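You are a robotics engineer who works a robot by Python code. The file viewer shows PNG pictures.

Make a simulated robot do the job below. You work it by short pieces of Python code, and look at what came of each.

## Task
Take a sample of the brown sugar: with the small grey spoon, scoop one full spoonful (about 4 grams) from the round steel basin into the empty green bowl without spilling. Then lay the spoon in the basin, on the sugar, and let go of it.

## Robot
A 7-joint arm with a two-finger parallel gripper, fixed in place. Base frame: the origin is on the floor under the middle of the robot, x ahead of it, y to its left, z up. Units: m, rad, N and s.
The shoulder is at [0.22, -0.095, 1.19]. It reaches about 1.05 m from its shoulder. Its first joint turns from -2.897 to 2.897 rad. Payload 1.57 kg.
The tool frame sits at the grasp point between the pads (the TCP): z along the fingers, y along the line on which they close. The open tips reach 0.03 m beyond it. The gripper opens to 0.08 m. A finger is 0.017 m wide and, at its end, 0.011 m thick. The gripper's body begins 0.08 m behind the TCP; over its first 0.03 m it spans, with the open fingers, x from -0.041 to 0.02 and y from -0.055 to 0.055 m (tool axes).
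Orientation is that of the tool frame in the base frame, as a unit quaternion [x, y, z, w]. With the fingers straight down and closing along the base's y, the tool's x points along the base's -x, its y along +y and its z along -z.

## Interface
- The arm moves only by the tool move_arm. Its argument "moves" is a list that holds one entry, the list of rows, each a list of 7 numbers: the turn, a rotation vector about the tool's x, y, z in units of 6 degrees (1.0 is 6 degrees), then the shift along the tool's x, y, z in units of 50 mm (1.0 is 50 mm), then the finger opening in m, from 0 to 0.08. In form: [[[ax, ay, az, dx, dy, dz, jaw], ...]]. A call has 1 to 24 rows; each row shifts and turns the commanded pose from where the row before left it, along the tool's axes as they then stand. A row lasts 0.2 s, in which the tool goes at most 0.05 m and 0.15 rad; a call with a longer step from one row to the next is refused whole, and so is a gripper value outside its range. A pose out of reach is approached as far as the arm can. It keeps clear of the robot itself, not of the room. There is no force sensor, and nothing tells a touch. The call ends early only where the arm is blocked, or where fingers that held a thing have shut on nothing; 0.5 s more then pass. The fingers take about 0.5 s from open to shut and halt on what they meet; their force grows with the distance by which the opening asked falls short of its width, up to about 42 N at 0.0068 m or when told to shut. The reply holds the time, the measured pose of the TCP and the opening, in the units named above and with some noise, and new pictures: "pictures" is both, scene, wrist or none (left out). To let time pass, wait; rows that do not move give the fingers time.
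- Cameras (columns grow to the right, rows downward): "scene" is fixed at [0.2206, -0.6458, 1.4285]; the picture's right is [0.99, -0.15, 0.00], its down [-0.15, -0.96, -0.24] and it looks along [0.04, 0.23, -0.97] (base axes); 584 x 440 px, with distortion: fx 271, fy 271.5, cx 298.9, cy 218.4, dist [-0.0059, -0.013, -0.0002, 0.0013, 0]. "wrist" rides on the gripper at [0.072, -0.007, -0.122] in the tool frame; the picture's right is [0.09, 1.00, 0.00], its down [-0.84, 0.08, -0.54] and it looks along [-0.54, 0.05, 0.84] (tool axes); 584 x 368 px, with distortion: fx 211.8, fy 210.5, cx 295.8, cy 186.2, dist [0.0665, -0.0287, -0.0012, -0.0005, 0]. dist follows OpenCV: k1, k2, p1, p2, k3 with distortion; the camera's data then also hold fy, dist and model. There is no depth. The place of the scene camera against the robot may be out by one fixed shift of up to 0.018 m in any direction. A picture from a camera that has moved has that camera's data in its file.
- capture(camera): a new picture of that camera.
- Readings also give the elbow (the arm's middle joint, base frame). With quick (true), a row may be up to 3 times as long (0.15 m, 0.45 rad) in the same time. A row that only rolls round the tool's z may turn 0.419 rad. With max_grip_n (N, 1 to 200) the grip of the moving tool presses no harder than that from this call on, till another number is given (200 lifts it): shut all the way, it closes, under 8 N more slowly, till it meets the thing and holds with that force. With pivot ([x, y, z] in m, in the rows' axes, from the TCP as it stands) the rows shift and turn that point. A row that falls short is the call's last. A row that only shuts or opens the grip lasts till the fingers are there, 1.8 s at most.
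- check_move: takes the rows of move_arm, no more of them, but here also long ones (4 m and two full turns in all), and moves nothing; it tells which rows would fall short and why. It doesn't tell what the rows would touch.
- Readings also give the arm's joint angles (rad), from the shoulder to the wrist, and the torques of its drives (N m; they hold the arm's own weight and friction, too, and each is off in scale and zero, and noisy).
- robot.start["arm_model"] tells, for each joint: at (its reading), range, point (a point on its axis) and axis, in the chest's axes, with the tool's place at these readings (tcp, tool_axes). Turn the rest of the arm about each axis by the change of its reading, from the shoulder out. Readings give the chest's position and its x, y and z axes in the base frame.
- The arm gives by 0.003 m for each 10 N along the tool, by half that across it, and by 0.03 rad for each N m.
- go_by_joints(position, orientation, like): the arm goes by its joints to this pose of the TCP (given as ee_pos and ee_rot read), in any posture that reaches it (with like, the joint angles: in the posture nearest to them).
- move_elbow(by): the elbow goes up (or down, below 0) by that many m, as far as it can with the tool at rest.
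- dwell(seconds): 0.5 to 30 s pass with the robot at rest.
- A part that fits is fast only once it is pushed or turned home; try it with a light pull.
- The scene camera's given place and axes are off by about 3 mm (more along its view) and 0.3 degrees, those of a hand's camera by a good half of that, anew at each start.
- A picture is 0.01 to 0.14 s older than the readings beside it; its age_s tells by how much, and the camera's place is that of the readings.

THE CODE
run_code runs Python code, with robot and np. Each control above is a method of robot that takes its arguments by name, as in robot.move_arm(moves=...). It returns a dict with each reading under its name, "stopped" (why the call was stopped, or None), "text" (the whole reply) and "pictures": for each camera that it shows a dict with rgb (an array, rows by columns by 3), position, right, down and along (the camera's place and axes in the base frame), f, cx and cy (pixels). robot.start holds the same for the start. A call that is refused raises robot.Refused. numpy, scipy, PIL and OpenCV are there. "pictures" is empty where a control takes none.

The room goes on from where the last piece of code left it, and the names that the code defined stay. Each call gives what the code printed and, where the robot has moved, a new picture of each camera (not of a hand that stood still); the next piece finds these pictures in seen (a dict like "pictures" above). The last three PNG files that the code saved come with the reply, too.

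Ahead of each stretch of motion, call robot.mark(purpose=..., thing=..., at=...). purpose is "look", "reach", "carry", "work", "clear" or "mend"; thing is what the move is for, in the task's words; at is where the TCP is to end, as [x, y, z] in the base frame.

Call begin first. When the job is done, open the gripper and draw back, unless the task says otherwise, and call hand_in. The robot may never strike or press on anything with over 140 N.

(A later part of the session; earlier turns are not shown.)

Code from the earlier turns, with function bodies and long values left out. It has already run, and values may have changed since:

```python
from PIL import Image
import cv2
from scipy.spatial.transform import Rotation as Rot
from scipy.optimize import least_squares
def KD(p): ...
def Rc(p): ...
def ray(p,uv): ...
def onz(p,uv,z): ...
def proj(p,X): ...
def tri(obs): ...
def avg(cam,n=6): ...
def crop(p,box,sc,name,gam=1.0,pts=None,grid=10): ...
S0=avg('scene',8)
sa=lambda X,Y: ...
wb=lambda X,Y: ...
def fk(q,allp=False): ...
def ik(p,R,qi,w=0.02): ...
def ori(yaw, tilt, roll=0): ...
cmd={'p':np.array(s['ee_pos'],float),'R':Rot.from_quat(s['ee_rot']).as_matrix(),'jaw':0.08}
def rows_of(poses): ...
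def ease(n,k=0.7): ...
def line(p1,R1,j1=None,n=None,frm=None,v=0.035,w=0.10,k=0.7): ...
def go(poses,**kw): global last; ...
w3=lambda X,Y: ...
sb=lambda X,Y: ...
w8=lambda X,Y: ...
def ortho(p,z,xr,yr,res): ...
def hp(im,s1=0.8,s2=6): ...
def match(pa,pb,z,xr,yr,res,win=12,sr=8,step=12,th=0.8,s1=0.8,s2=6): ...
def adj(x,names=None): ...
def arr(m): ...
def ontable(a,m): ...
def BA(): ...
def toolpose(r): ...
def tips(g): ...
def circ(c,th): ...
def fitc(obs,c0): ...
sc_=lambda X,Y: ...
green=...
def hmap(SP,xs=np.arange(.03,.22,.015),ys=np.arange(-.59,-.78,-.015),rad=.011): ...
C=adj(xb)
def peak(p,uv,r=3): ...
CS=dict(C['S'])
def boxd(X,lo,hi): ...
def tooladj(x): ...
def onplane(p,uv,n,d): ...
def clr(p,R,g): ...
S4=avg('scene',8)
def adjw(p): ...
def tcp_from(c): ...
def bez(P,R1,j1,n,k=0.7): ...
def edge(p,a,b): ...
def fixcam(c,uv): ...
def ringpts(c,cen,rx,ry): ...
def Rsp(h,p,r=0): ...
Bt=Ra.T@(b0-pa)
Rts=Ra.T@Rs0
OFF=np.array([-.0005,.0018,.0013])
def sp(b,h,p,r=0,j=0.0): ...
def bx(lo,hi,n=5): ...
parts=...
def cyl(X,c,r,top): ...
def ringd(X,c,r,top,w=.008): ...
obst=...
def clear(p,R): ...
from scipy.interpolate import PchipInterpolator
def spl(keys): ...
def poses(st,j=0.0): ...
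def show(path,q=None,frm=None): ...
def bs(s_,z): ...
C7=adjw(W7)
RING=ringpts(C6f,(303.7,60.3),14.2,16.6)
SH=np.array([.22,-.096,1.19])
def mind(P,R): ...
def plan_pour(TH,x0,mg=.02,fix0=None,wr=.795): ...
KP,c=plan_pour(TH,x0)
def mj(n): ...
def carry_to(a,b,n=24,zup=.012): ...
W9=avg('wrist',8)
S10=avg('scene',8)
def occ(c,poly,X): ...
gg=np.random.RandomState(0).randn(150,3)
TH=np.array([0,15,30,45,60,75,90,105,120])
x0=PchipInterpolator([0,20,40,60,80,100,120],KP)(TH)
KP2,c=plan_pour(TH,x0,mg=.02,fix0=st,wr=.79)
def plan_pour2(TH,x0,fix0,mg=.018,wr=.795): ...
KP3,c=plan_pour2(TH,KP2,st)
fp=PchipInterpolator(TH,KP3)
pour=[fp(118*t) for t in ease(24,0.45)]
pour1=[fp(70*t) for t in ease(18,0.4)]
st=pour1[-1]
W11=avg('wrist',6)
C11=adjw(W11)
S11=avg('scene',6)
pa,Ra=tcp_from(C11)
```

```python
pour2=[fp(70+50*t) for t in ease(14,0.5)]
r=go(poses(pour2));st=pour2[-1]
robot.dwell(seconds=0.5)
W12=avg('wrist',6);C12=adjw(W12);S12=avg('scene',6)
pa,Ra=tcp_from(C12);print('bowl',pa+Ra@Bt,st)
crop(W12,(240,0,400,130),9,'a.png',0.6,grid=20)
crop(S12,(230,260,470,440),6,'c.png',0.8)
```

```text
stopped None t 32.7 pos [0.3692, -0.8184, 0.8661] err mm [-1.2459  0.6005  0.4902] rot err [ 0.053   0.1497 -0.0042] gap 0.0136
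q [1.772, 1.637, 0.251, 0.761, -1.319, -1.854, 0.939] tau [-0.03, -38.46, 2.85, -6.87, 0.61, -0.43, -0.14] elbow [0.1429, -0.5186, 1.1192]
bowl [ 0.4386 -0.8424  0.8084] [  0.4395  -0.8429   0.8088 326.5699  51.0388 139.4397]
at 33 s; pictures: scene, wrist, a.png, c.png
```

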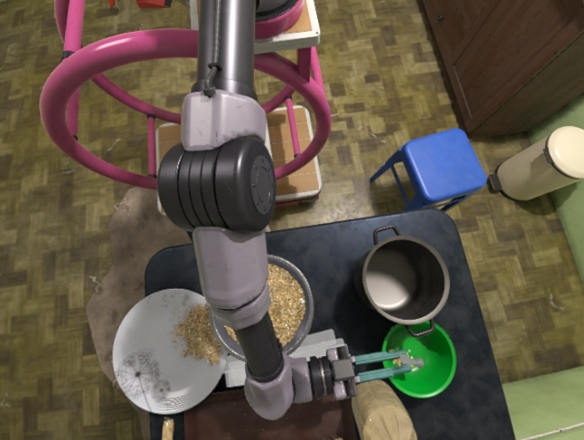

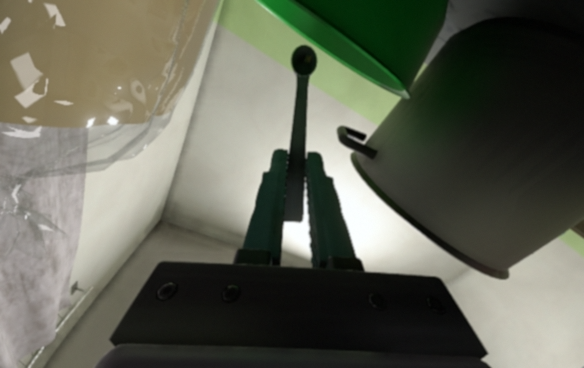

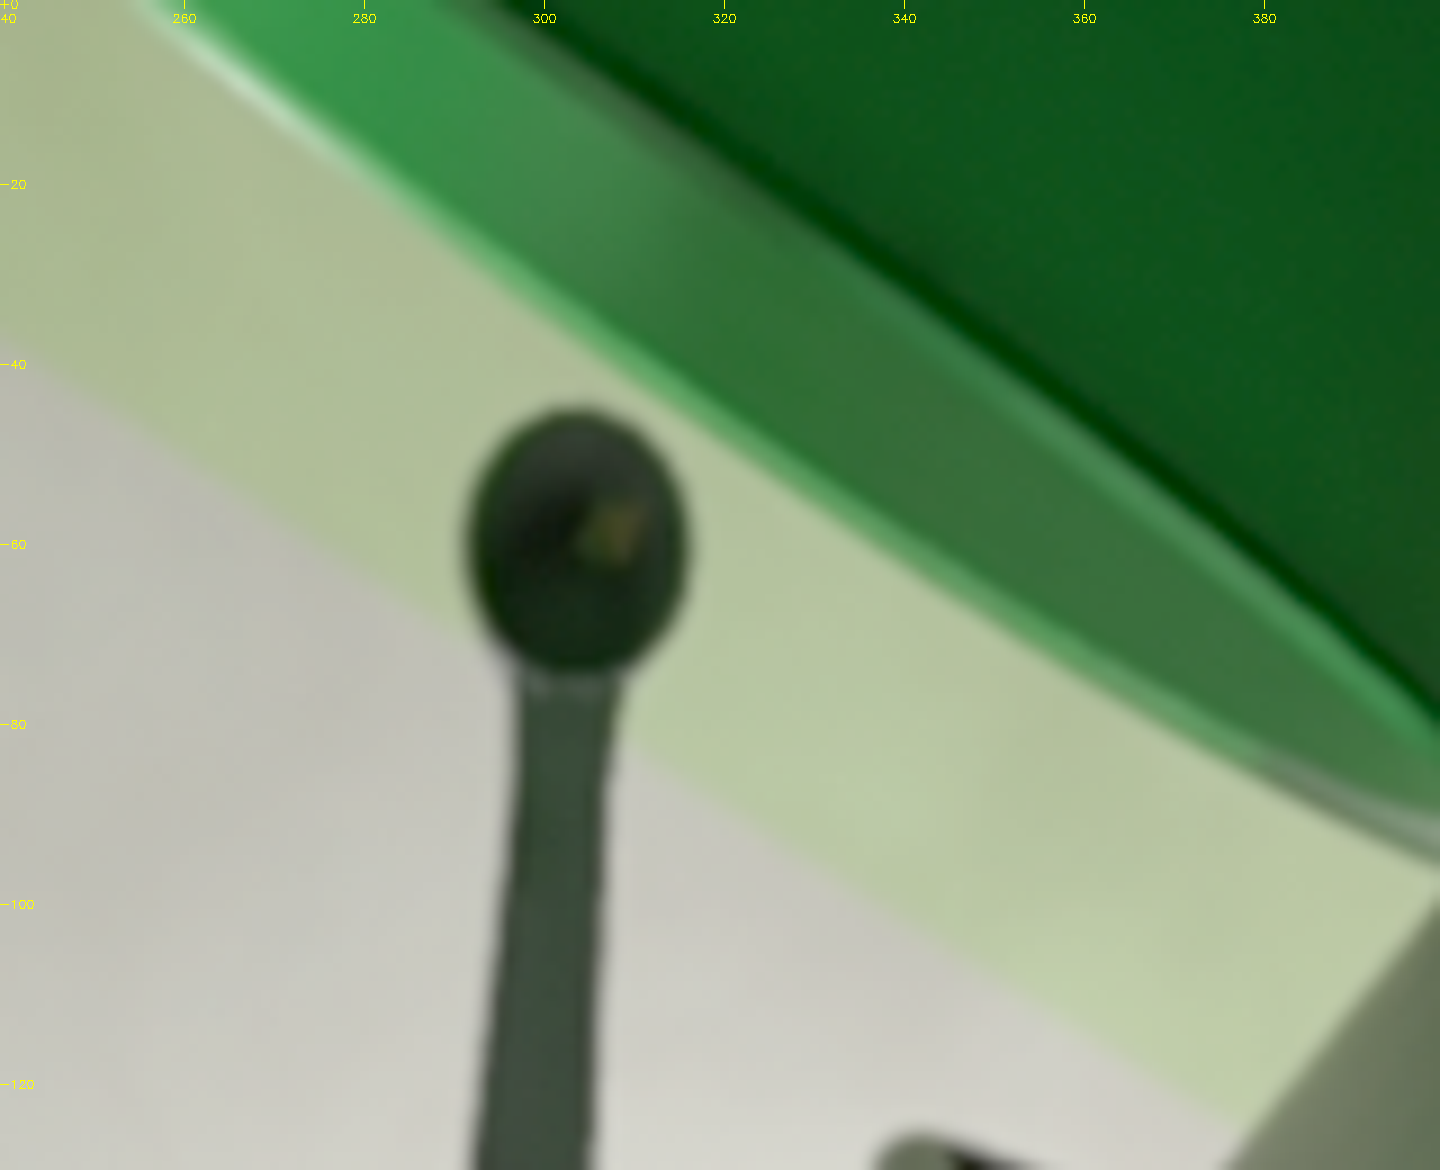

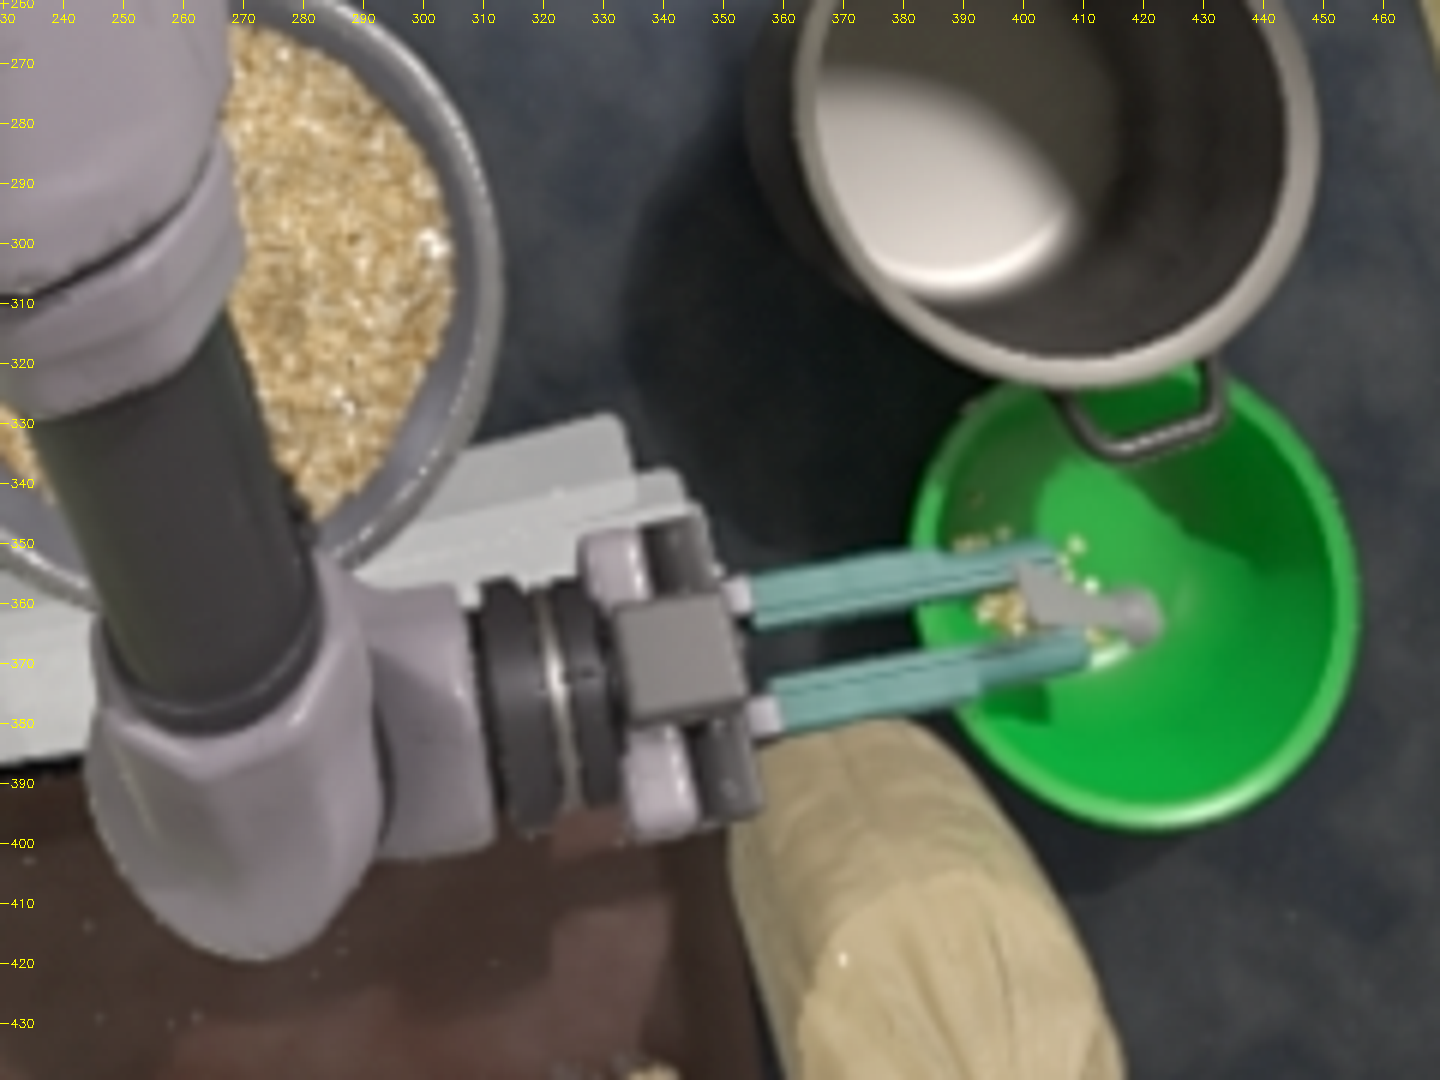

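```python
CS['rgb']=S10['rgb'];C9=adjw(W9)
m=match(CS,C9,0.762,(0.0,0.25),(-0.81,-0.56),0.001,th=0.65,s1=1.5,s2=4,win=8,sr=8,step=4)
TT=[tri([(CS,u),(C9,v)]) for u,v,c in m];SP2=np.array([t[0] for t in TT]);print(len(m),np.median([t[1][1] for t in TT],0));hmap(SP2,rad=.008)
m=match(C7,C9,0.762,(0.0,0.25),(-0.81,-0.56),0.001,th=0.6,s1=1.,s2=4,win=8,sr=8,step=4)
if m:hmap(np.array([tri([(C7,u),(C9,v)])[0] for u,v,c in m]),rad=.008,ys=np.arange(-.59,-.68,-.015))
A=ortho(C['S'],.762,(0,.25),(-.81,-.56),.0004)[0];B_=ortho(CS,.762,(0,.25),(-.81,-.56),.0004)[0]
CS4=dict(CS);CS4['rgb']=S4['rgb'];A=ortho(CS4,.762,(0,.25),(-.81,-.56),.0004)[0]
D=(np.abs(hp(A,2,15)-hp(B_,2,15))*1500).clip(0,255).astype(np.uint8)
Image.fromarray(np.hstack([B_,np.dstack([D]*3)])).save('a.png')
```

```text
876 [0.1 0. ]
       0.030 0.045 0.060 0.075 0.090 0.105 0.120 0.135 0.150 0.165 0.180 0.195 0.210
-0.590     .     .     .     .   742     .     .   775   756   758     .     .     .
-0.605     .     .     .     .     .   827     .   767   759   759   755   753     .
-0.620     .     .     .     .     .     .     .     .   758   756   755   753     .
-0.635   736   745   764     .     .   783     .     .   757   759   755   752   756
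-0.650   746   749   744     .     .     .     .     .     .   753   755   755   756
-0.665   758   751   747   794     .   755     .   786   748   757   758   759   762
-0.680   762   754   755   753   773   761   754     .   749   763   764   764   760
-0.695     .   754   756   755   757   757   755   754     .   763   763   763   761
-0.710   760   755   756   755   753   754   757   762     .   763     .   757   757
-0.725   754   756   757   755   751   744   779   763     .     .   764   754   754
-0.740   755   758   754   752   750   756   754     .     .     .   754   752   751
-0.755   776   757   755   752   753   756   755   754   757     .   757   753     .
-0.770   773     .   755   755   754   755   757   758   759   759   757     .     .
       0.030 0.045 0.060 0.075 0.090 0.105 0.120 0.135 0.150 0.165 0.180 0.195 0.210
-0.590     .     .     .     .     .   789     .   796   779   779     .     .     .
-0.605     .     .   722   798   776     .     .   796   779   779   780     .     .
-0.620     .   765   788   785   783   779     .     .   776   773     .     .     .
-0.635     .   774   779   789     .     .   794     .     .     .     .     .     .
-0.650     .   777   772   768     .     .     .     .     .     .     .     .     .
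-0.665   777   776   771   771   772     .     .     .     .     .     .     .     .
-0.680   772   771   771     .     .     .     .     .     .     .     .     .     .
at 33 s; pictures: a.png
```

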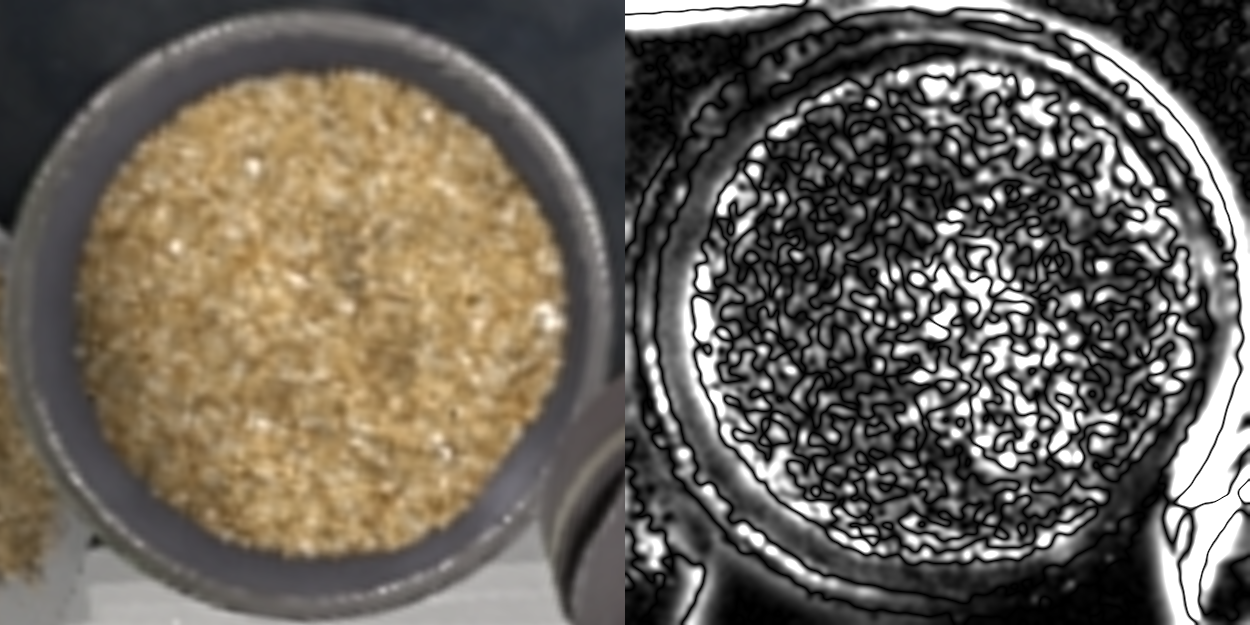

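```python
place=np.array([.178,-.688,.773,335,-7,0.]);pre=place+[.003,-.001,.024,0,0,0]
Ppre,Rpre,_=sp(pre[:3],*pre[3:])
def back(n=24):
    rv=Rot.from_matrix(cmd['R'].T@Rpre).as_rotvec();out=[]
    P=[st[:3],np.array([.43,-.843,.845]),np.array([.39,-.85,.85]),np.array([.21,-.72,.84]),pre[:3]]
    for t,u in zip(ease(n,.5),ease(n,.6)):
        Q=P
        while len(Q)>1:Q=[a+(b-a)*u for a,b in zip(Q,Q[1:])]
        R=cmd['R']@Rot.from_rotvec(rv*t).as_matrix();out.append((Q[0]-R@Bt-OFF,R,0.0))
    return out
pb=back();show(pb)
print([(tuple((p+OFF+R@Bt).round(3).tolist()),int(np.degrees(np.arccos((R@Rts)[2,2])))) for p,R,j in pb[1::2]])
print(robot.check_move(moves=[rows_of(pb)])['text'])
```

```text
tip [ 0.3996 -0.8113  0.8762] step 0.003 0.059 [ 1.76  1.65  0.24  0.72 -1.33 -1.87  0.92] 0.000 [(0.021, 'fing', 'poth'), (0.023, 'body', 'bag')]
tip [ 0.3988 -0.8084  0.8782] step 0.003 0.070 [ 1.76  1.64  0.23  0.72 -1.34 -1.88  0.88] 0.000 [(0.022, 'fing', 'poth'), (0.024, 'body', 'bag')]
tip [ 0.3973 -0.8052  0.8801] step 0.004 0.081 [ 1.75  1.63  0.22  0.72 -1.36 -1.9   0.82] 0.000 [(0.023, 'spoon', 'poth'), (0.024, 'fing', 'poth')]
tip [ 0.3947 -0.8015  0.8818] step 0.005 0.091 [ 1.74  1.61  0.2   0.72 -1.38 -1.91  0.76] 0.000 [(0.023, 'spoon', 'poth'), (0.028, 'fing', 'poth')]
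tip [ 0.3908 -0.7974  0.883 ] step 0.005 0.101 [ 1.74  1.59  0.18  0.73 -1.4  -1.92  0.68] 0.000 [(0.024, 'spoon', 'poth'), (0.031, 'fing', 'pot')]
tip [ 0.3851 -0.7925  0.8834] step 0.007 0.109 [ 1.73  1.56  0.15  0.74 -1.42 -1.92  0.59] 0.000 [(0.026, 'spoon', 'poth'), (0.03, 'fing', 'pot')]
tip [ 0.3773 -0.7869  0.8829] step 0.009 0.117 [ 1.73  1.53  0.11  0.77 -1.44 -1.92  0.47] 0.000 [(0.03, 'sbowl', 'poth'), (0.03, 'spoon', 'poth')]
tip [ 0.3669 -0.7803  0.8814] step 0.011 0.124 [ 1.72  1.5   0.07  0.82 -1.47 -1.9   0.34] 0.000 [(0.03, 'sbowl', 'poth'), (0.034, 'fing', 'pot')]
tip [ 0.3537 -0.7726  0.8787] step 0.014 0.129 [ 1.71  1.45  0.03  0.88 -1.49 -1.88  0.19] 0.000 [(0.035, 'sbowl', 'green'), (0.035, 'sbowl', 'poth')]
tip [ 0.3378 -0.7637  0.8749] step 0.017 0.134 [ 1.7   1.41 -0.03  0.94 -1.52 -1.85  0.02] 0.000 [(0.034, 'sbowl', 'green'), (0.04, 'sbowl', 'poth')]
tip [ 0.3191 -0.7536  0.87  ] step 0.020 0.137 [ 1.7   1.36 -0.08  1.02 -1.54 -1.8  -0.17] 0.000 [(0.034, 'sbowl', 'green'), (0.046, 'sbowl', 'poth')]
tip [ 0.2981 -0.7425  0.8641] step 0.023 0.138 [ 1.68  1.32 -0.14  1.11 -1.56 -1.75 -0.37] 0.000 [(0.04, 'sbowl', 'green'), (0.057, 'fing', 'pot')]
tip [ 0.2754 -0.7306  0.8574] step 0.025 0.138 [ 1.67  1.28 -0.19  1.19 -1.57 -1.69 -0.58] 0.000 [(0.056, 'sbowl', 'green'), (0.061, 'sbowl', 'pot')]
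tip [ 0.2518 -0.7184  0.8501] step 0.026 0.137 [ 1.67  1.25 -0.25  1.28 -1.58 -1.63 -0.79] 0.000 [(0.053, 'fing', 'basin'), (0.065, 'spoon', 'basin')]
tip [ 0.228  -0.7063  0.8423] step 0.027 0.134 [ 1.66  1.22 -0.29  1.36 -1.58 -1.56 -1.  ] 0.000 [(0.047, 'fing', 'basin'), (0.055, 'spoon', 'basin')]
tip [ 0.205  -0.6948  0.8342] step 0.026 0.129 [ 1.66  1.2  -0.33  1.43 -1.57 -1.5  -1.21] 0.000 [(0.044, 'sbowl', 'basin'), (0.047, 'spoon', 'basin')]
tip [ 0.1837 -0.6843  0.8262] step 0.024 0.124 [ 1.66  1.18 -0.37  1.5  -1.55 -1.45 -1.42] 0.000 [(0.035, 'sbowl', 'basin'), (0.041, 'spoon', 'basin')]
tip [ 0.1646 -0.6753  0.8183] step 0.022 0.117 [ 1.67  1.17 -0.39  1.56 -1.52 -1.4  -1.61] 0.000 [(0.03, 'sbowl', 'basin'), (0.038, 'spoon', 'basin')]
tip [ 0.1483 -0.668   0.8107] step 0.019 0.109 [ 1.67  1.17 -0.41  1.61 -1.48 -1.35 -1.79] 0.000 [(0.027, 'sbowl', 'basin'), (0.04, 'spoon', 'basin')]
tip [ 0.135  -0.6624  0.8037] step 0.016 0.101 [ 1.68  1.17 -0.42  1.65 -1.44 -1.32 -1.96] 0.000 [(0.026, 'sbowl', 'basin'), (0.045, 'spoon', 'basin')]
tip [ 0.1246 -0.6585  0.7973] step 0.013 0.091 [ 1.69  1.17 -0.43  1.68 -1.39 -1.3  -2.11] 0.000 [(0.029, 'sbowl', 'basin'), (0.044, 'spoon', 'basin')]
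tip [ 0.1169 -0.6562  0.7916] step 0.010 0.081 [ 1.7   1.17 -0.43  1.71 -1.35 -1.28 -2.25] 0.000 [(0.03, 'sbowl', 'basin'), (0.037, 'spoon', 'basin')]
tip [ 0.1115 -0.6551  0.7868] step 0.007 0.070 [ 1.71  1.18 -0.43  1.72 -1.31 -1.27 -2.36] 0.000 [(0.032, 'sbowl', 'basin'), (0.032, 'spoon', 'basin')]
tip [ 0.1079 -0.6549  0.783 ] step 0.005 0.059 [ 1.71  1.18 -0.43  1.74 -1.27 -1.26 -2.45] 0.000 [(0.029, 'spoon', 'basin'), (0.033, 'sbowl', 'basin')]
[((0.437, -0.843, 0.815), 114), ((0.433, -0.843, 0.822), 108), ((0.423, -0.841, 0.83), 100), ((0.407, -0.836, 0.836), 89), ((0.38, -0.824, 0.84), 77), ((0.345, -0.805, 0.84), 64), ((0.304, -0.78, 0.837), 51), ((0.263, -0.753, 0.831), 38), ((0.228, -0.727, 0.823), 26), ((0.202, -0.708, 0.813), 16), ((0.188, -0.695, 0.804), 9), ((0.181, -0.689, 0.797), 7)]
every row is in reach
at 33 s; pictures: scene, wrist
```

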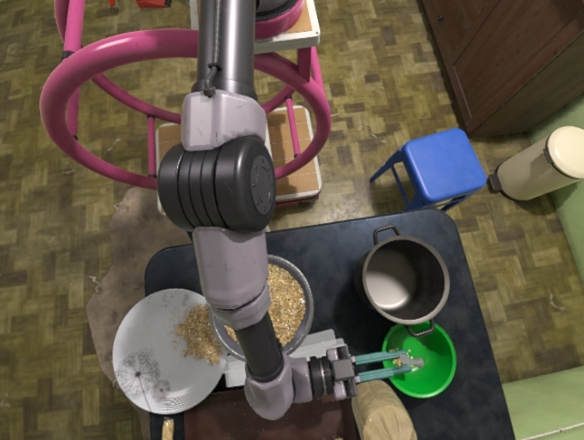

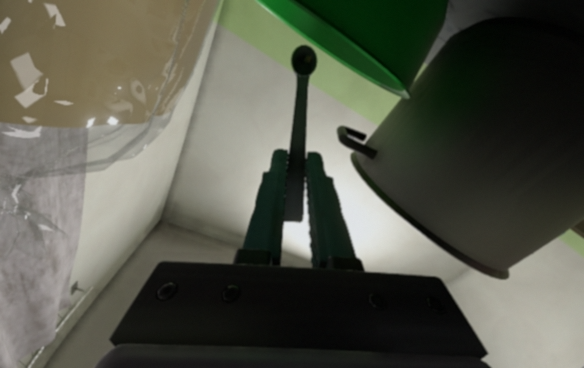

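```python
robot.mark(purpose='carry',thing='small grey spoon into the basin, on the sugar',at=[float(v) for v in sp(place[:3],*place[3:])[0]])
r=go(pb);st=pre
W13=avg('wrist',6);C13=adjw(W13);S13=avg('scene',10)
pa,Ra=tcp_from(C13);print('bowl',pa+Ra@Bt,st)
crop(W13,(150,0,450,280),5,'a.png',0.8,grid=20,pts=RING[::2])
crop(S13,(375,315,465,400),14,'b.png',0.9)
crop(S13,(200,240,480,440),5,'c.png',0.7)
CS['rgb']=S10['rgb']
m=match(CS,C13,0.762,(0.0,0.25),(-0.81,-0.56),0.001,th=0.7,s1=1.5,s2=4,win=8,sr=8,step=4)
TT=[tri([(CS,u),(C13,v)]) for u,v,c in m];SP3=np.array([t[0] for t in TT]);print(len(m),np.median([t[1][1] for t in TT],0));hmap(SP3,rad=.008)
```

```text
stopped None t 38.5 pos [0.0963, -0.6499, 0.8151] err mm [-0.9283  1.4928  4.755 ] rot err [-0.2164  0.4579 -0.0579] gap 0.0136
q [1.768, 1.148, -0.361, 1.758, -1.34, -1.187, -2.485] tau [-0.42, -33.24, -3.49, -3.4, 0.11, -0.56, -0.02] elbow [0.1306, -0.4973, 1.3356]
bowl [ 0.1801 -0.6883  0.7986] [  0.181  -0.689   0.797 335.     -7.      0.   ]
627 [-0.2  0. ]
       0.030 0.045 0.060 0.075 0.090 0.105 0.120 0.135 0.150 0.165 0.180 0.195 0.210
-0.590   791     .     .     .     .   753   751   751   756   755     .     .     .
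-0.605     .     .     .     .   749   754   753   755   757   757   757   764     .
-0.620     .   742     .     .     .     .   756   757   756   757   760     .     .
-0.635     .   753   752     .   792     .   758   757     .     .   756   752   758
-0.650     .     .     .     .     .     .     .   757     .   756   756   756   757
-0.665     .     .     .     .     .     .     .     .     .   757     .   761   761
-0.680   784     .     .     .     .     .     .     .     .     .   764   764   762
-0.695     .     .     .     .   759   759   761   750     .     .     .     .     .
-0.710   759   760   755   756   757   759   761   762     .     .     .     .   760
-0.725   758   759   758   756   753     .     .   762   764   764     .     .   756
-0.740   759   759   757   754   752   748     .   765   764     .     .   752   752
-0.755     .   758   757   754   755   758   759   758   760   759   758   754     .
-0.770     .   767   757   753   754   758   760   759   761   760   759   757     .
at 39 s; pictures: scene, wrist, a.png, b.png, c.png
```

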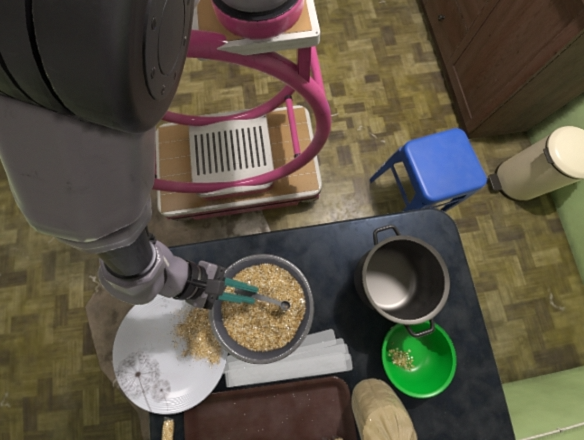

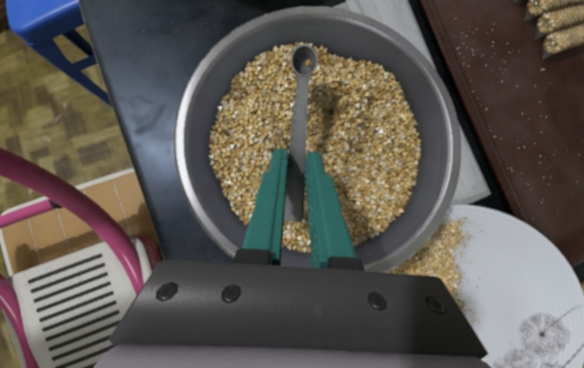

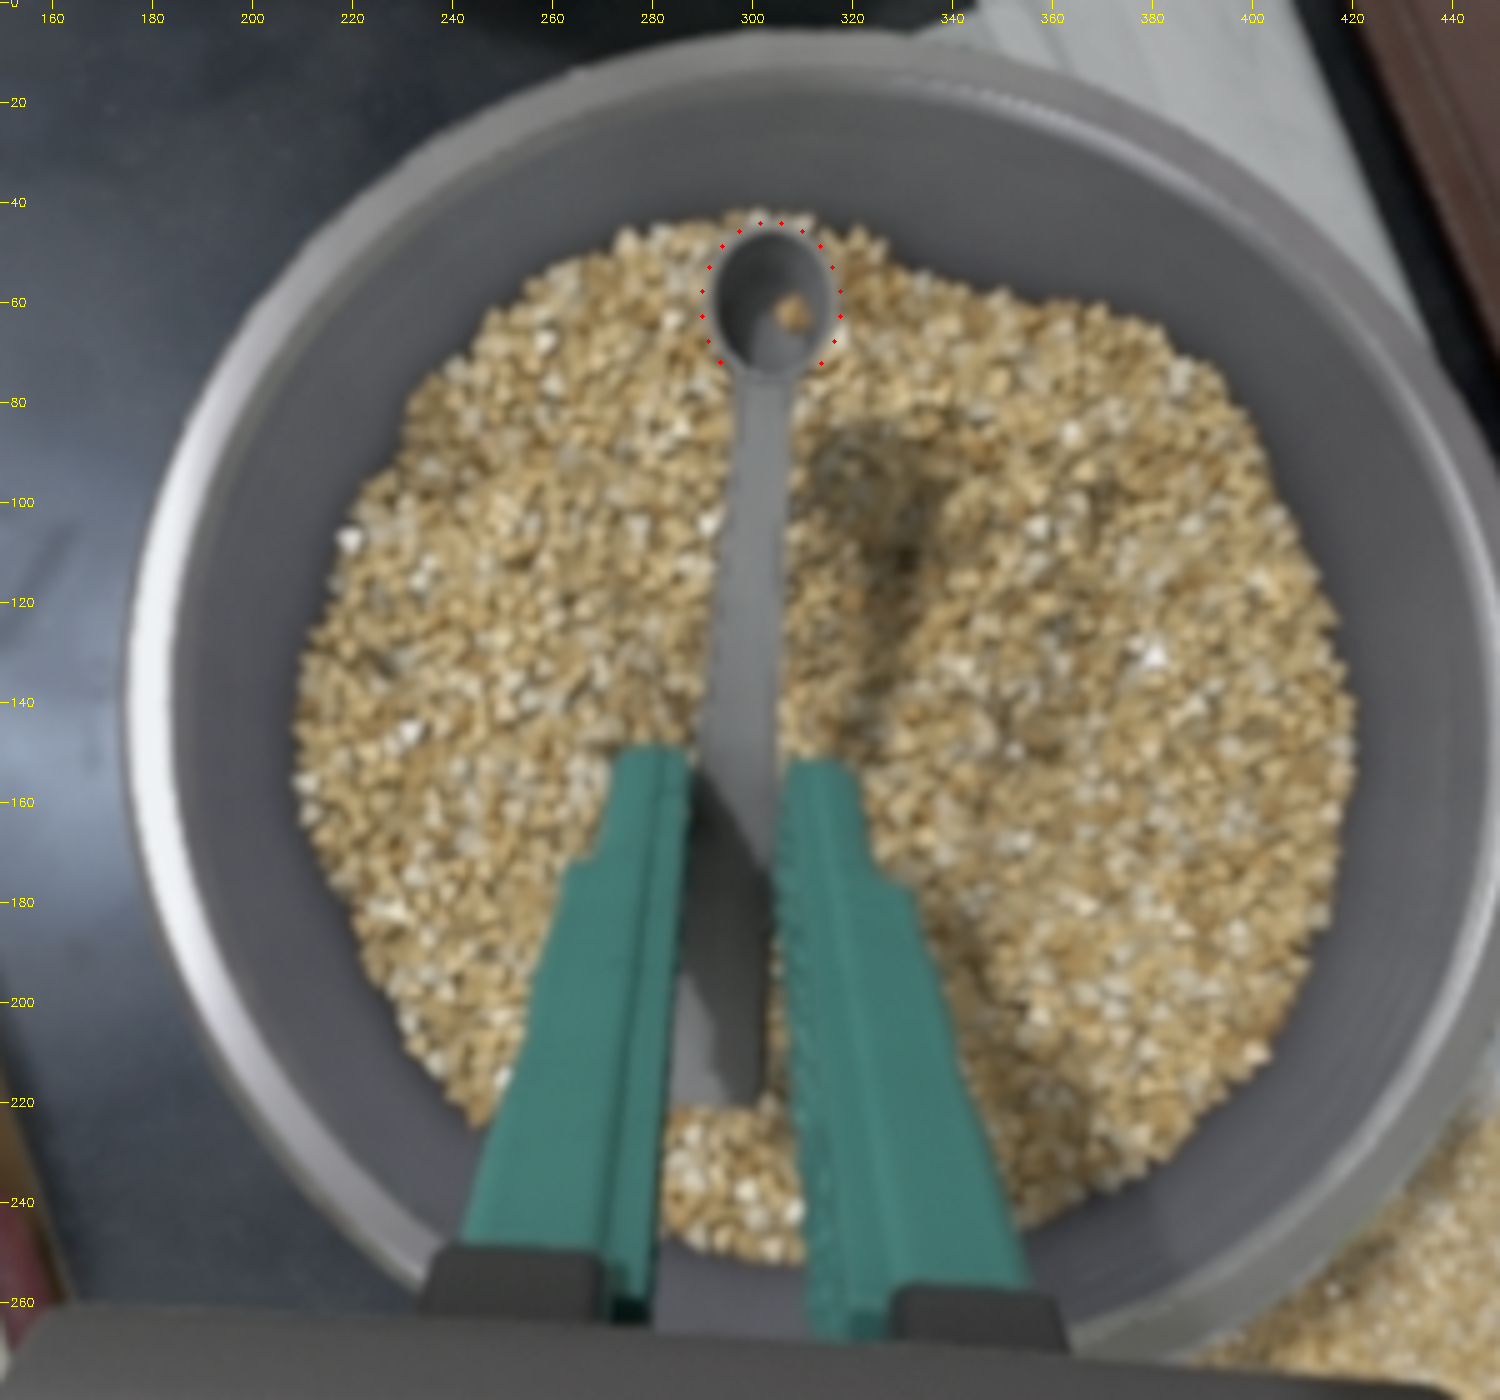

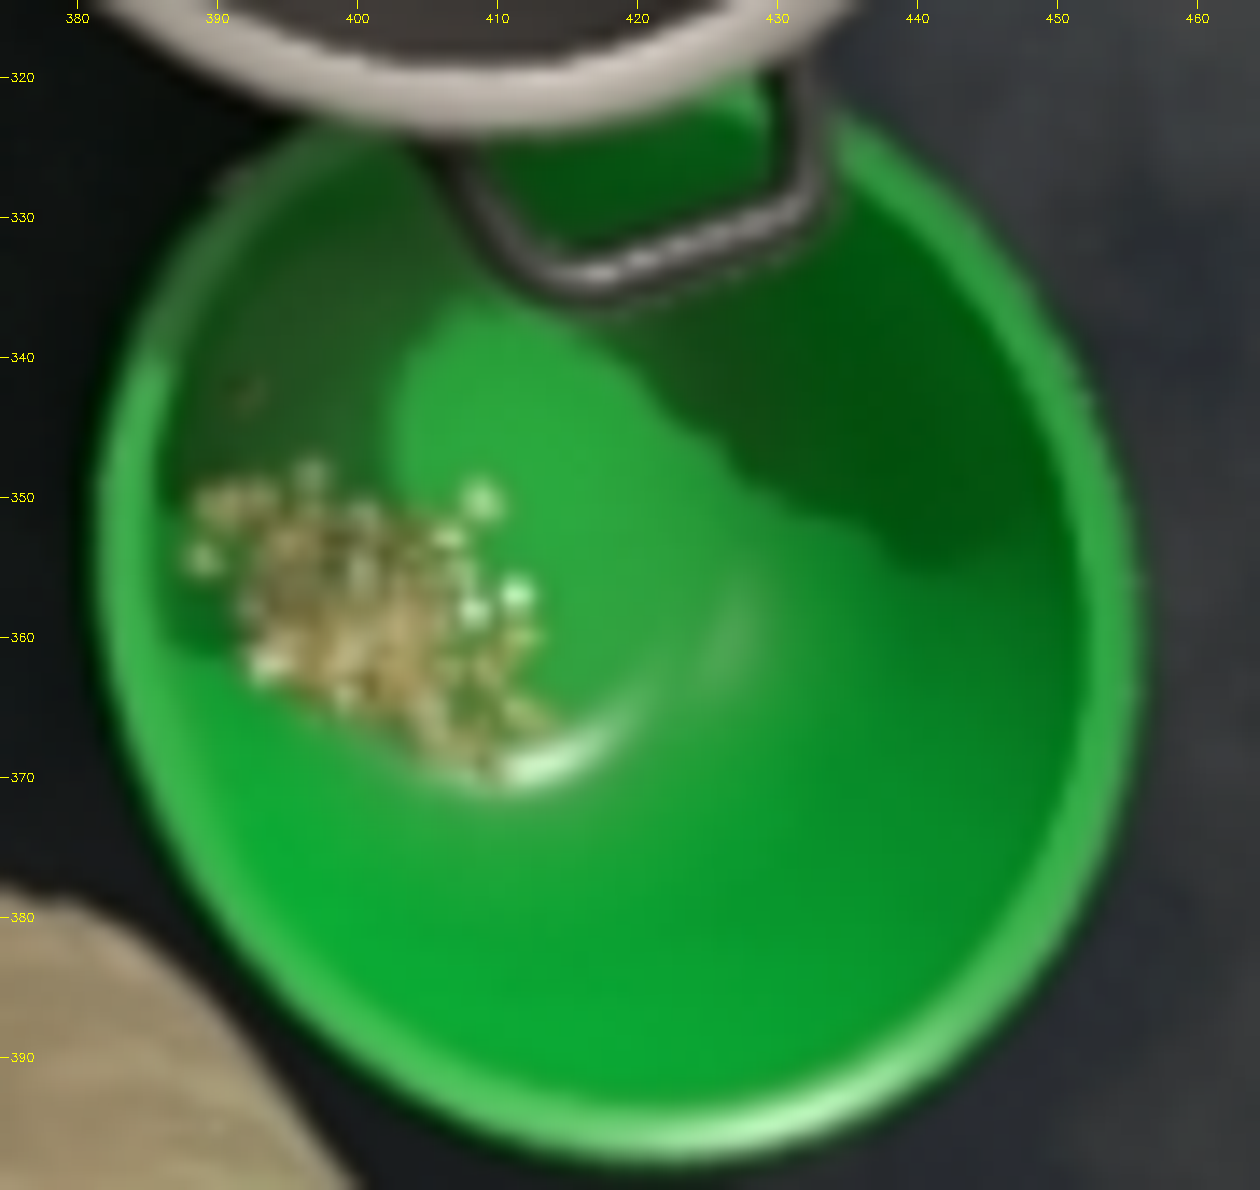

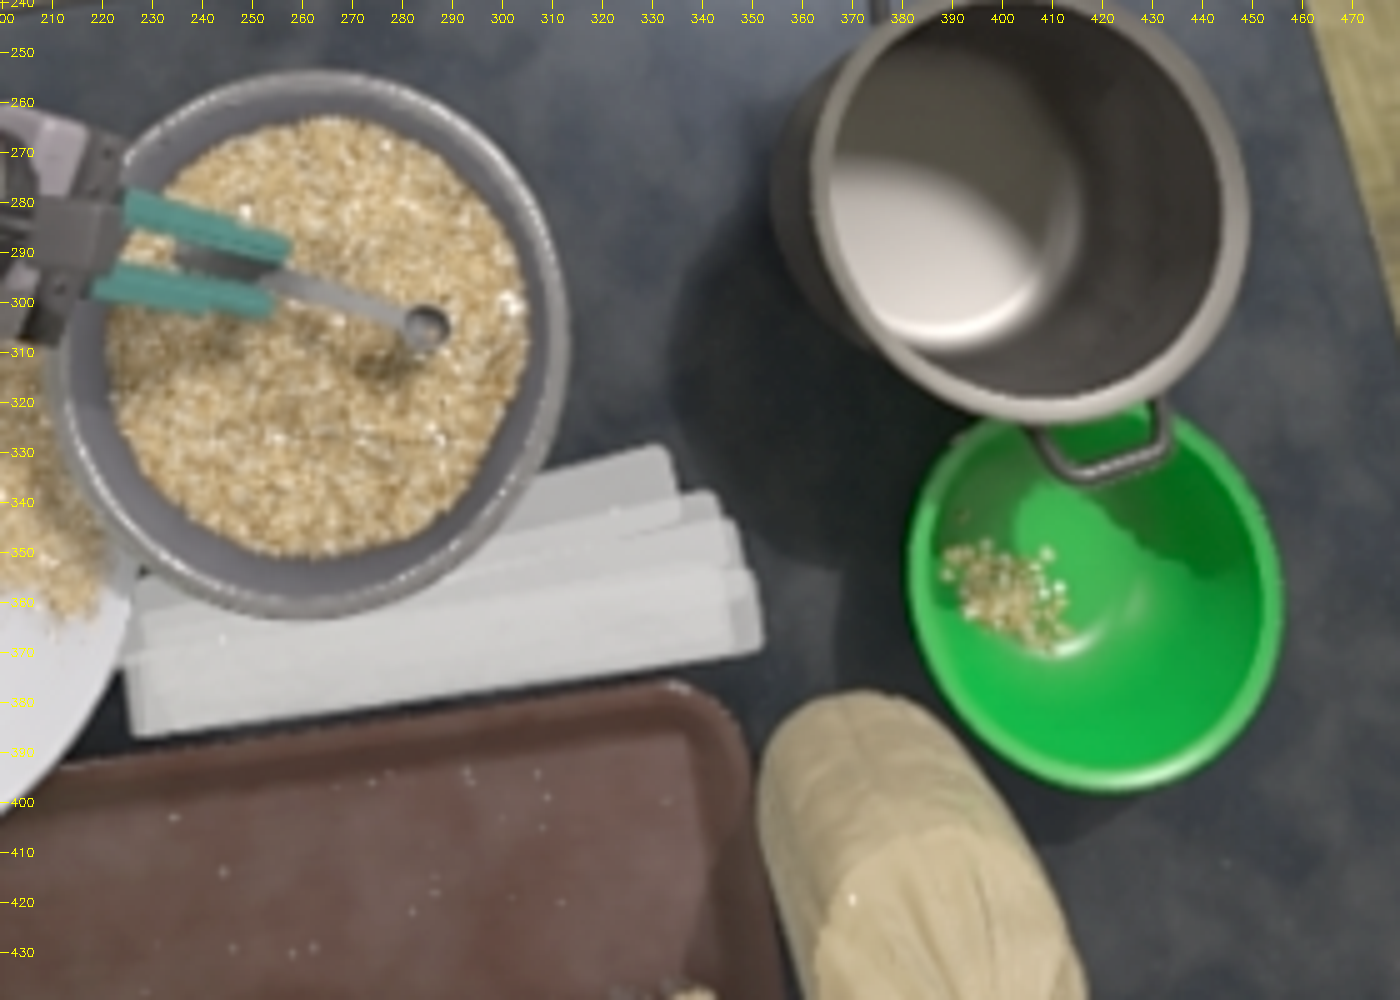

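```python
Pp,Rp,_=sp([.179,-.688,.7715],335,-7,0)
r=go(line(Pp,Rp,0.0,n=5))
W14=avg('wrist',3)
up=Pp+np.array([-.02,.035,.13])
robot.mark(purpose='clear',thing='small grey spoon',at=[float(v) for v in up])
path=[(Pp,Rp,.028),(Pp,Rp,.028)]
cmd['jaw']=.028
path+=bez([Pp+[-.004,.002,.06],up],Rp,.028,8)
path=path[:5]+[(p,R,j) for (p,R,_),j in zip(path[5:],(.04,.055,.07,.08,.08))]
r=go(path)
W15=avg('wrist',6);S15=avg('scene',8)
crop(W14,(150,0,450,280),3,'a.png',0.8,grid=20,pts=RING[::2])
crop(W15,(180,30,430,280),5,'b.png',0.8,grid=20)
crop(S15,(195,240,335,375),8,'c.png',0.9)
```

```text
stopped None t 40.0 pos [0.0944, -0.6486, 0.788] err mm [-0.8283  1.7928  3.155 ] rot err [-0.0522  0.2004  0.0339] gap 0.0136
q [1.778, 1.204, -0.351, 1.723, -1.321, -1.182, -2.508] tau [0.08, -33.19, -2.84, -3.27, 0.22, -0.45, -0.04] elbow [0.1233, -0.5035, 1.3115]
stopped None t 43.2 pos [0.0744, -0.6124, 0.9177] err mm [-0.8283  2.9928  2.855 ] rot err [-0.1053  0.2834 -0.1408] gap 0.0801
q [1.766, 0.925, -0.445, 1.92, -1.438, -1.262, -2.416] tau [0.46, -29.39, -3.15, -4.35, 0.11, -0.66, 0.03] elbow [0.1284, -0.452, 1.4237]
at 44 s; pictures: scene, wrist, a.png, b.png, c.png
```

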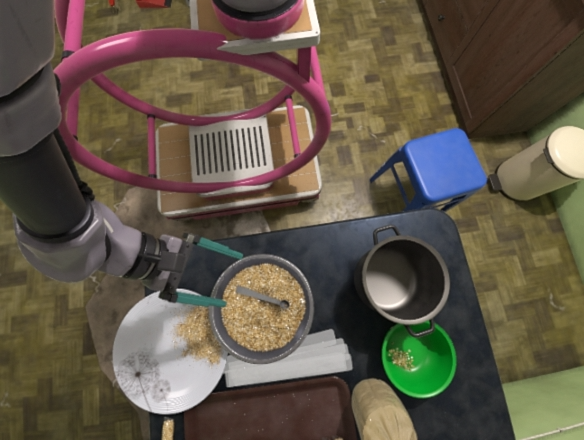

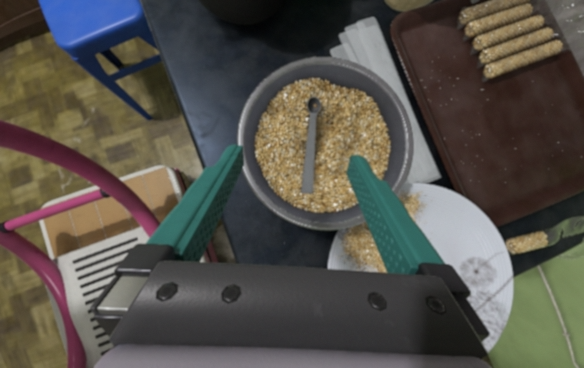

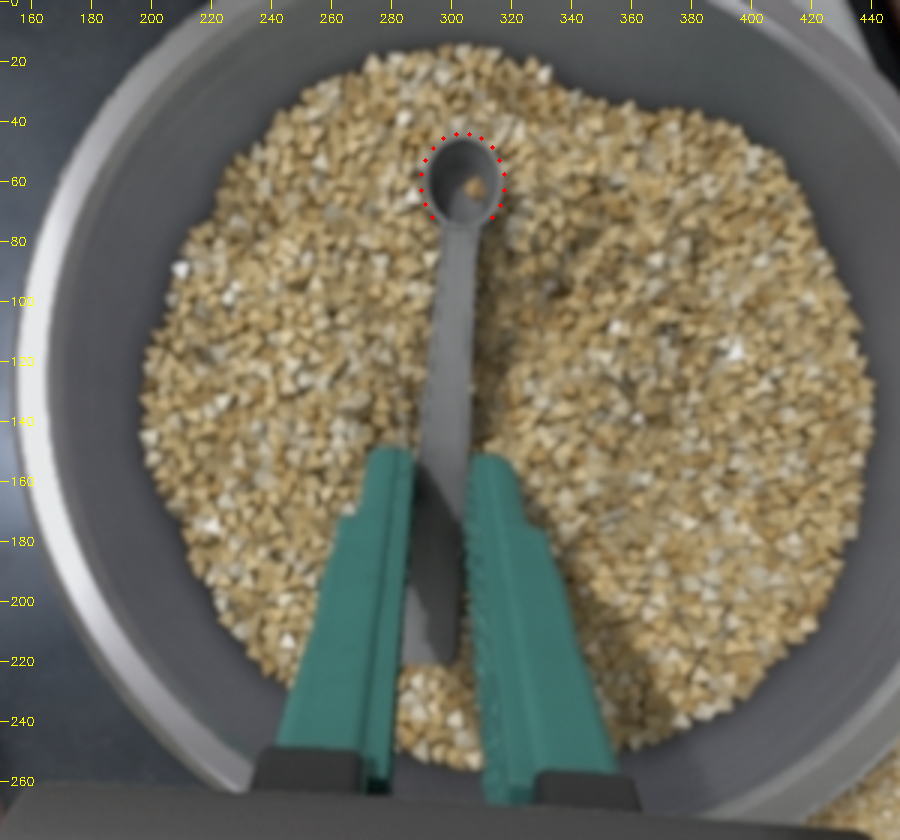

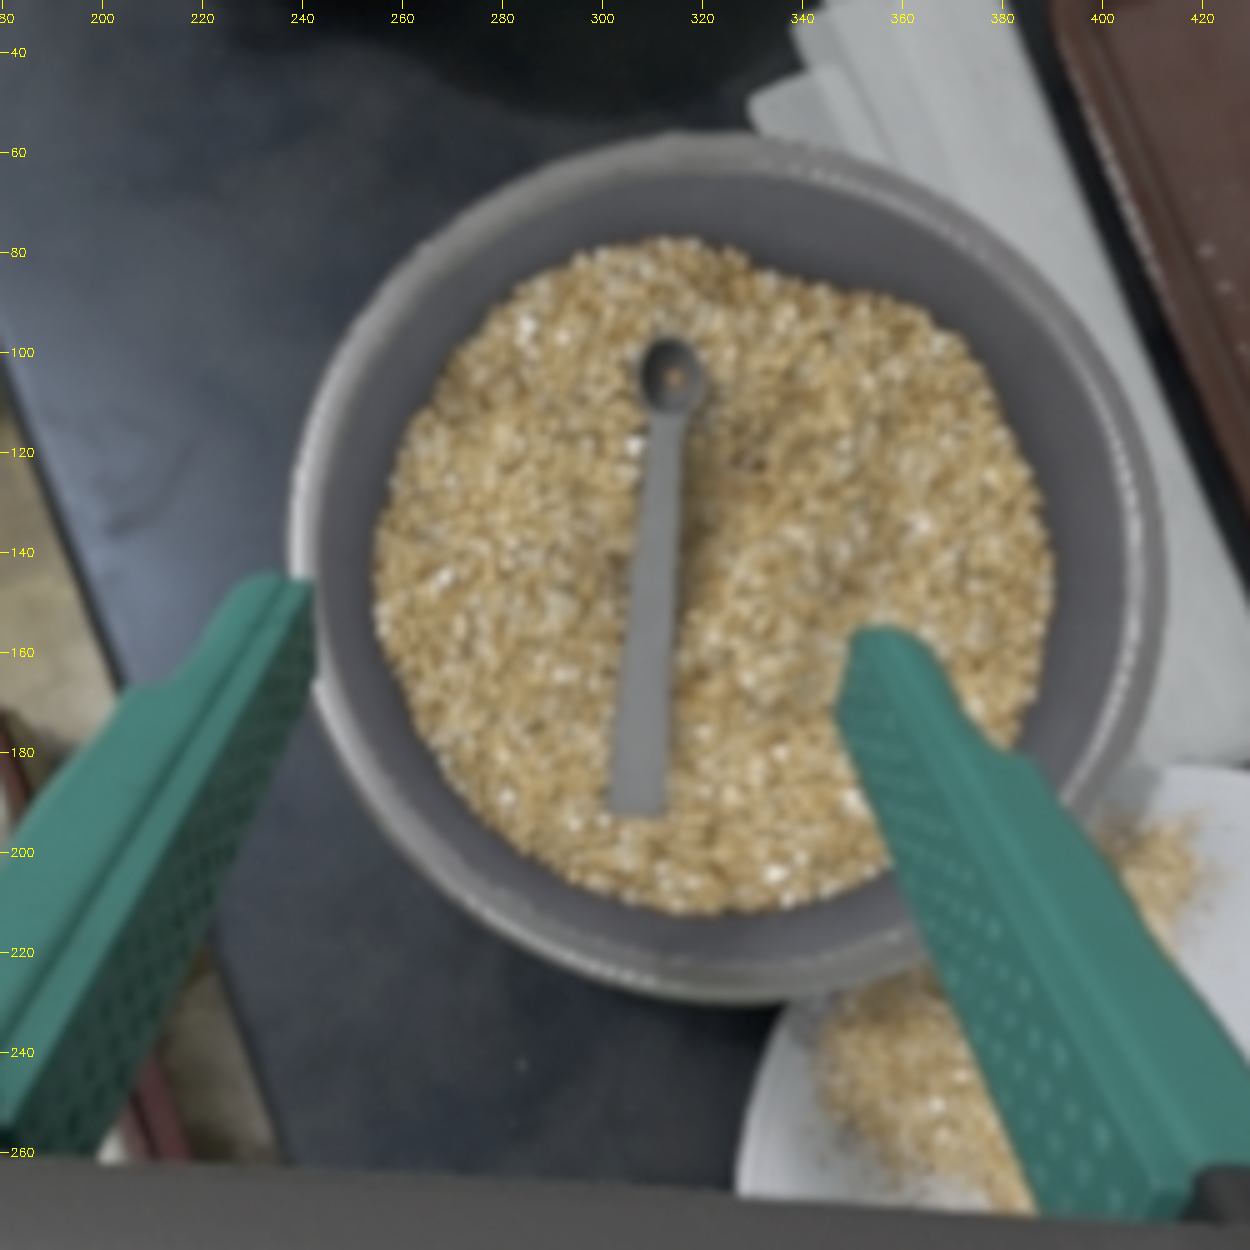

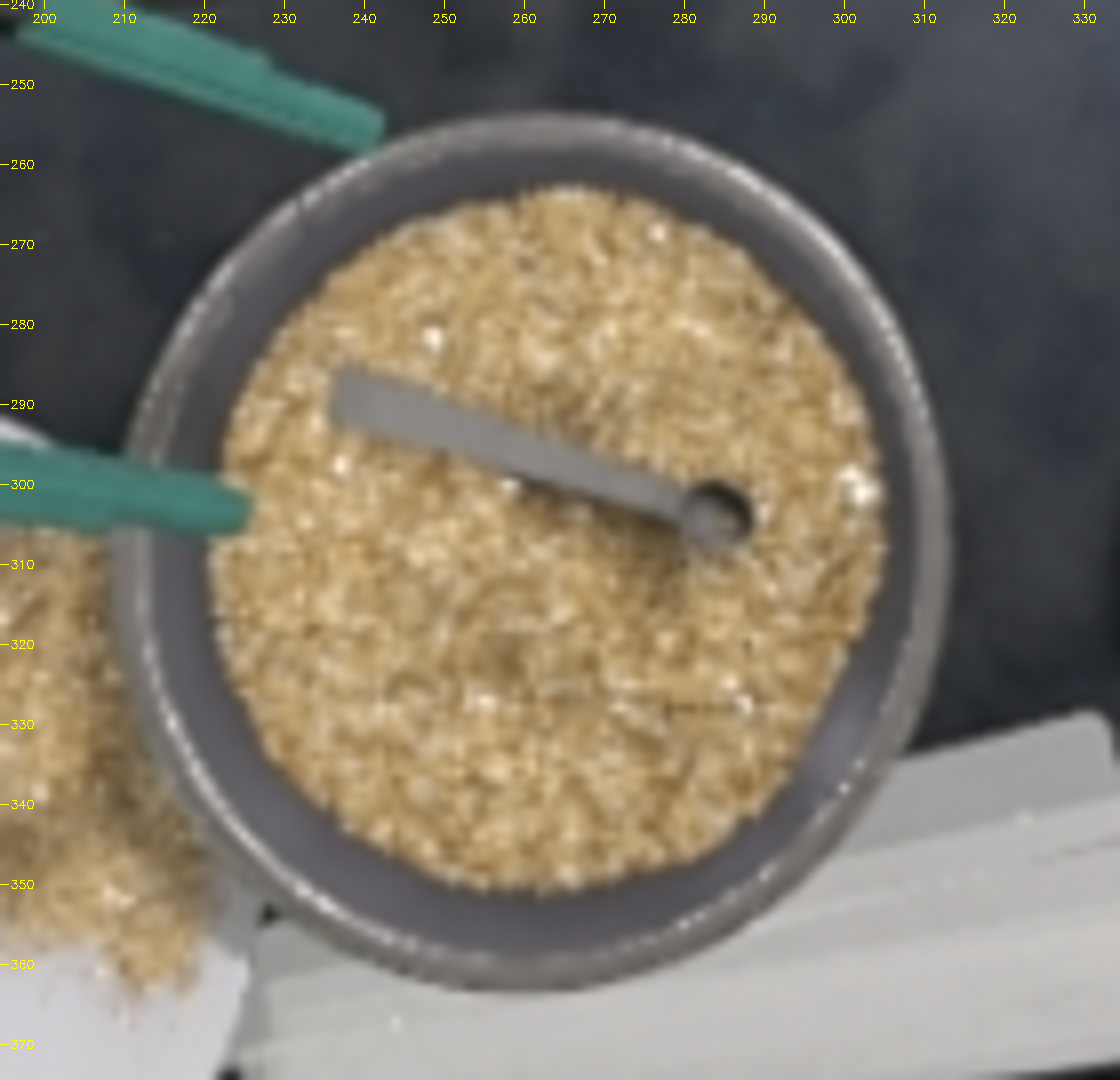

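```python
robot.dwell(seconds=1.5)
W16=avg('wrist',6);S16=avg('scene',10)
print('spoon region change',np.abs(S16['rgb'][280:315,230:295].astype(int)-S15['rgb'][280:315,230:295]).mean())
g0=S0['rgb'].mean(2).astype(np.float32);g1=S16['rgb'].mean(2).astype(np.float32)
for n,(x0,y0,x1,y1) in dict(basin=(235,255,315,365),pot=(360,222,452,325),green=(415,330,460,400),bag=(350,376,420,434),plate=(110,340,200,415),strips=(290,328,355,380)).items():
    c=cv2.matchTemplate(g1[y0-5:y1+5,x0-5:x1+5],g0[y0:y1,x0:x1],cv2.TM_CCOEFF_NORMED);print(n,np.array(np.unravel_index(c.argmax(),c.shape))-5,round(float(c.max()),3))
a=np.vstack([S0['rgb'][215:,100:490],S16['rgb'][215:,100:490]]);crop(a,(0,0,a.shape[1],a.shape[0]),3,'a.png',.75,grid=0)
```

```text
spoon region change 0.3028571428571429
basin [0 0] 0.792
pot [0 0] 1.0
green [0 0] 0.998
bag [0 0] 1.0
plate [0 0] 0.905
strips [0 0] 0.99
at 45 s; pictures: scene, wrist, a.png
```

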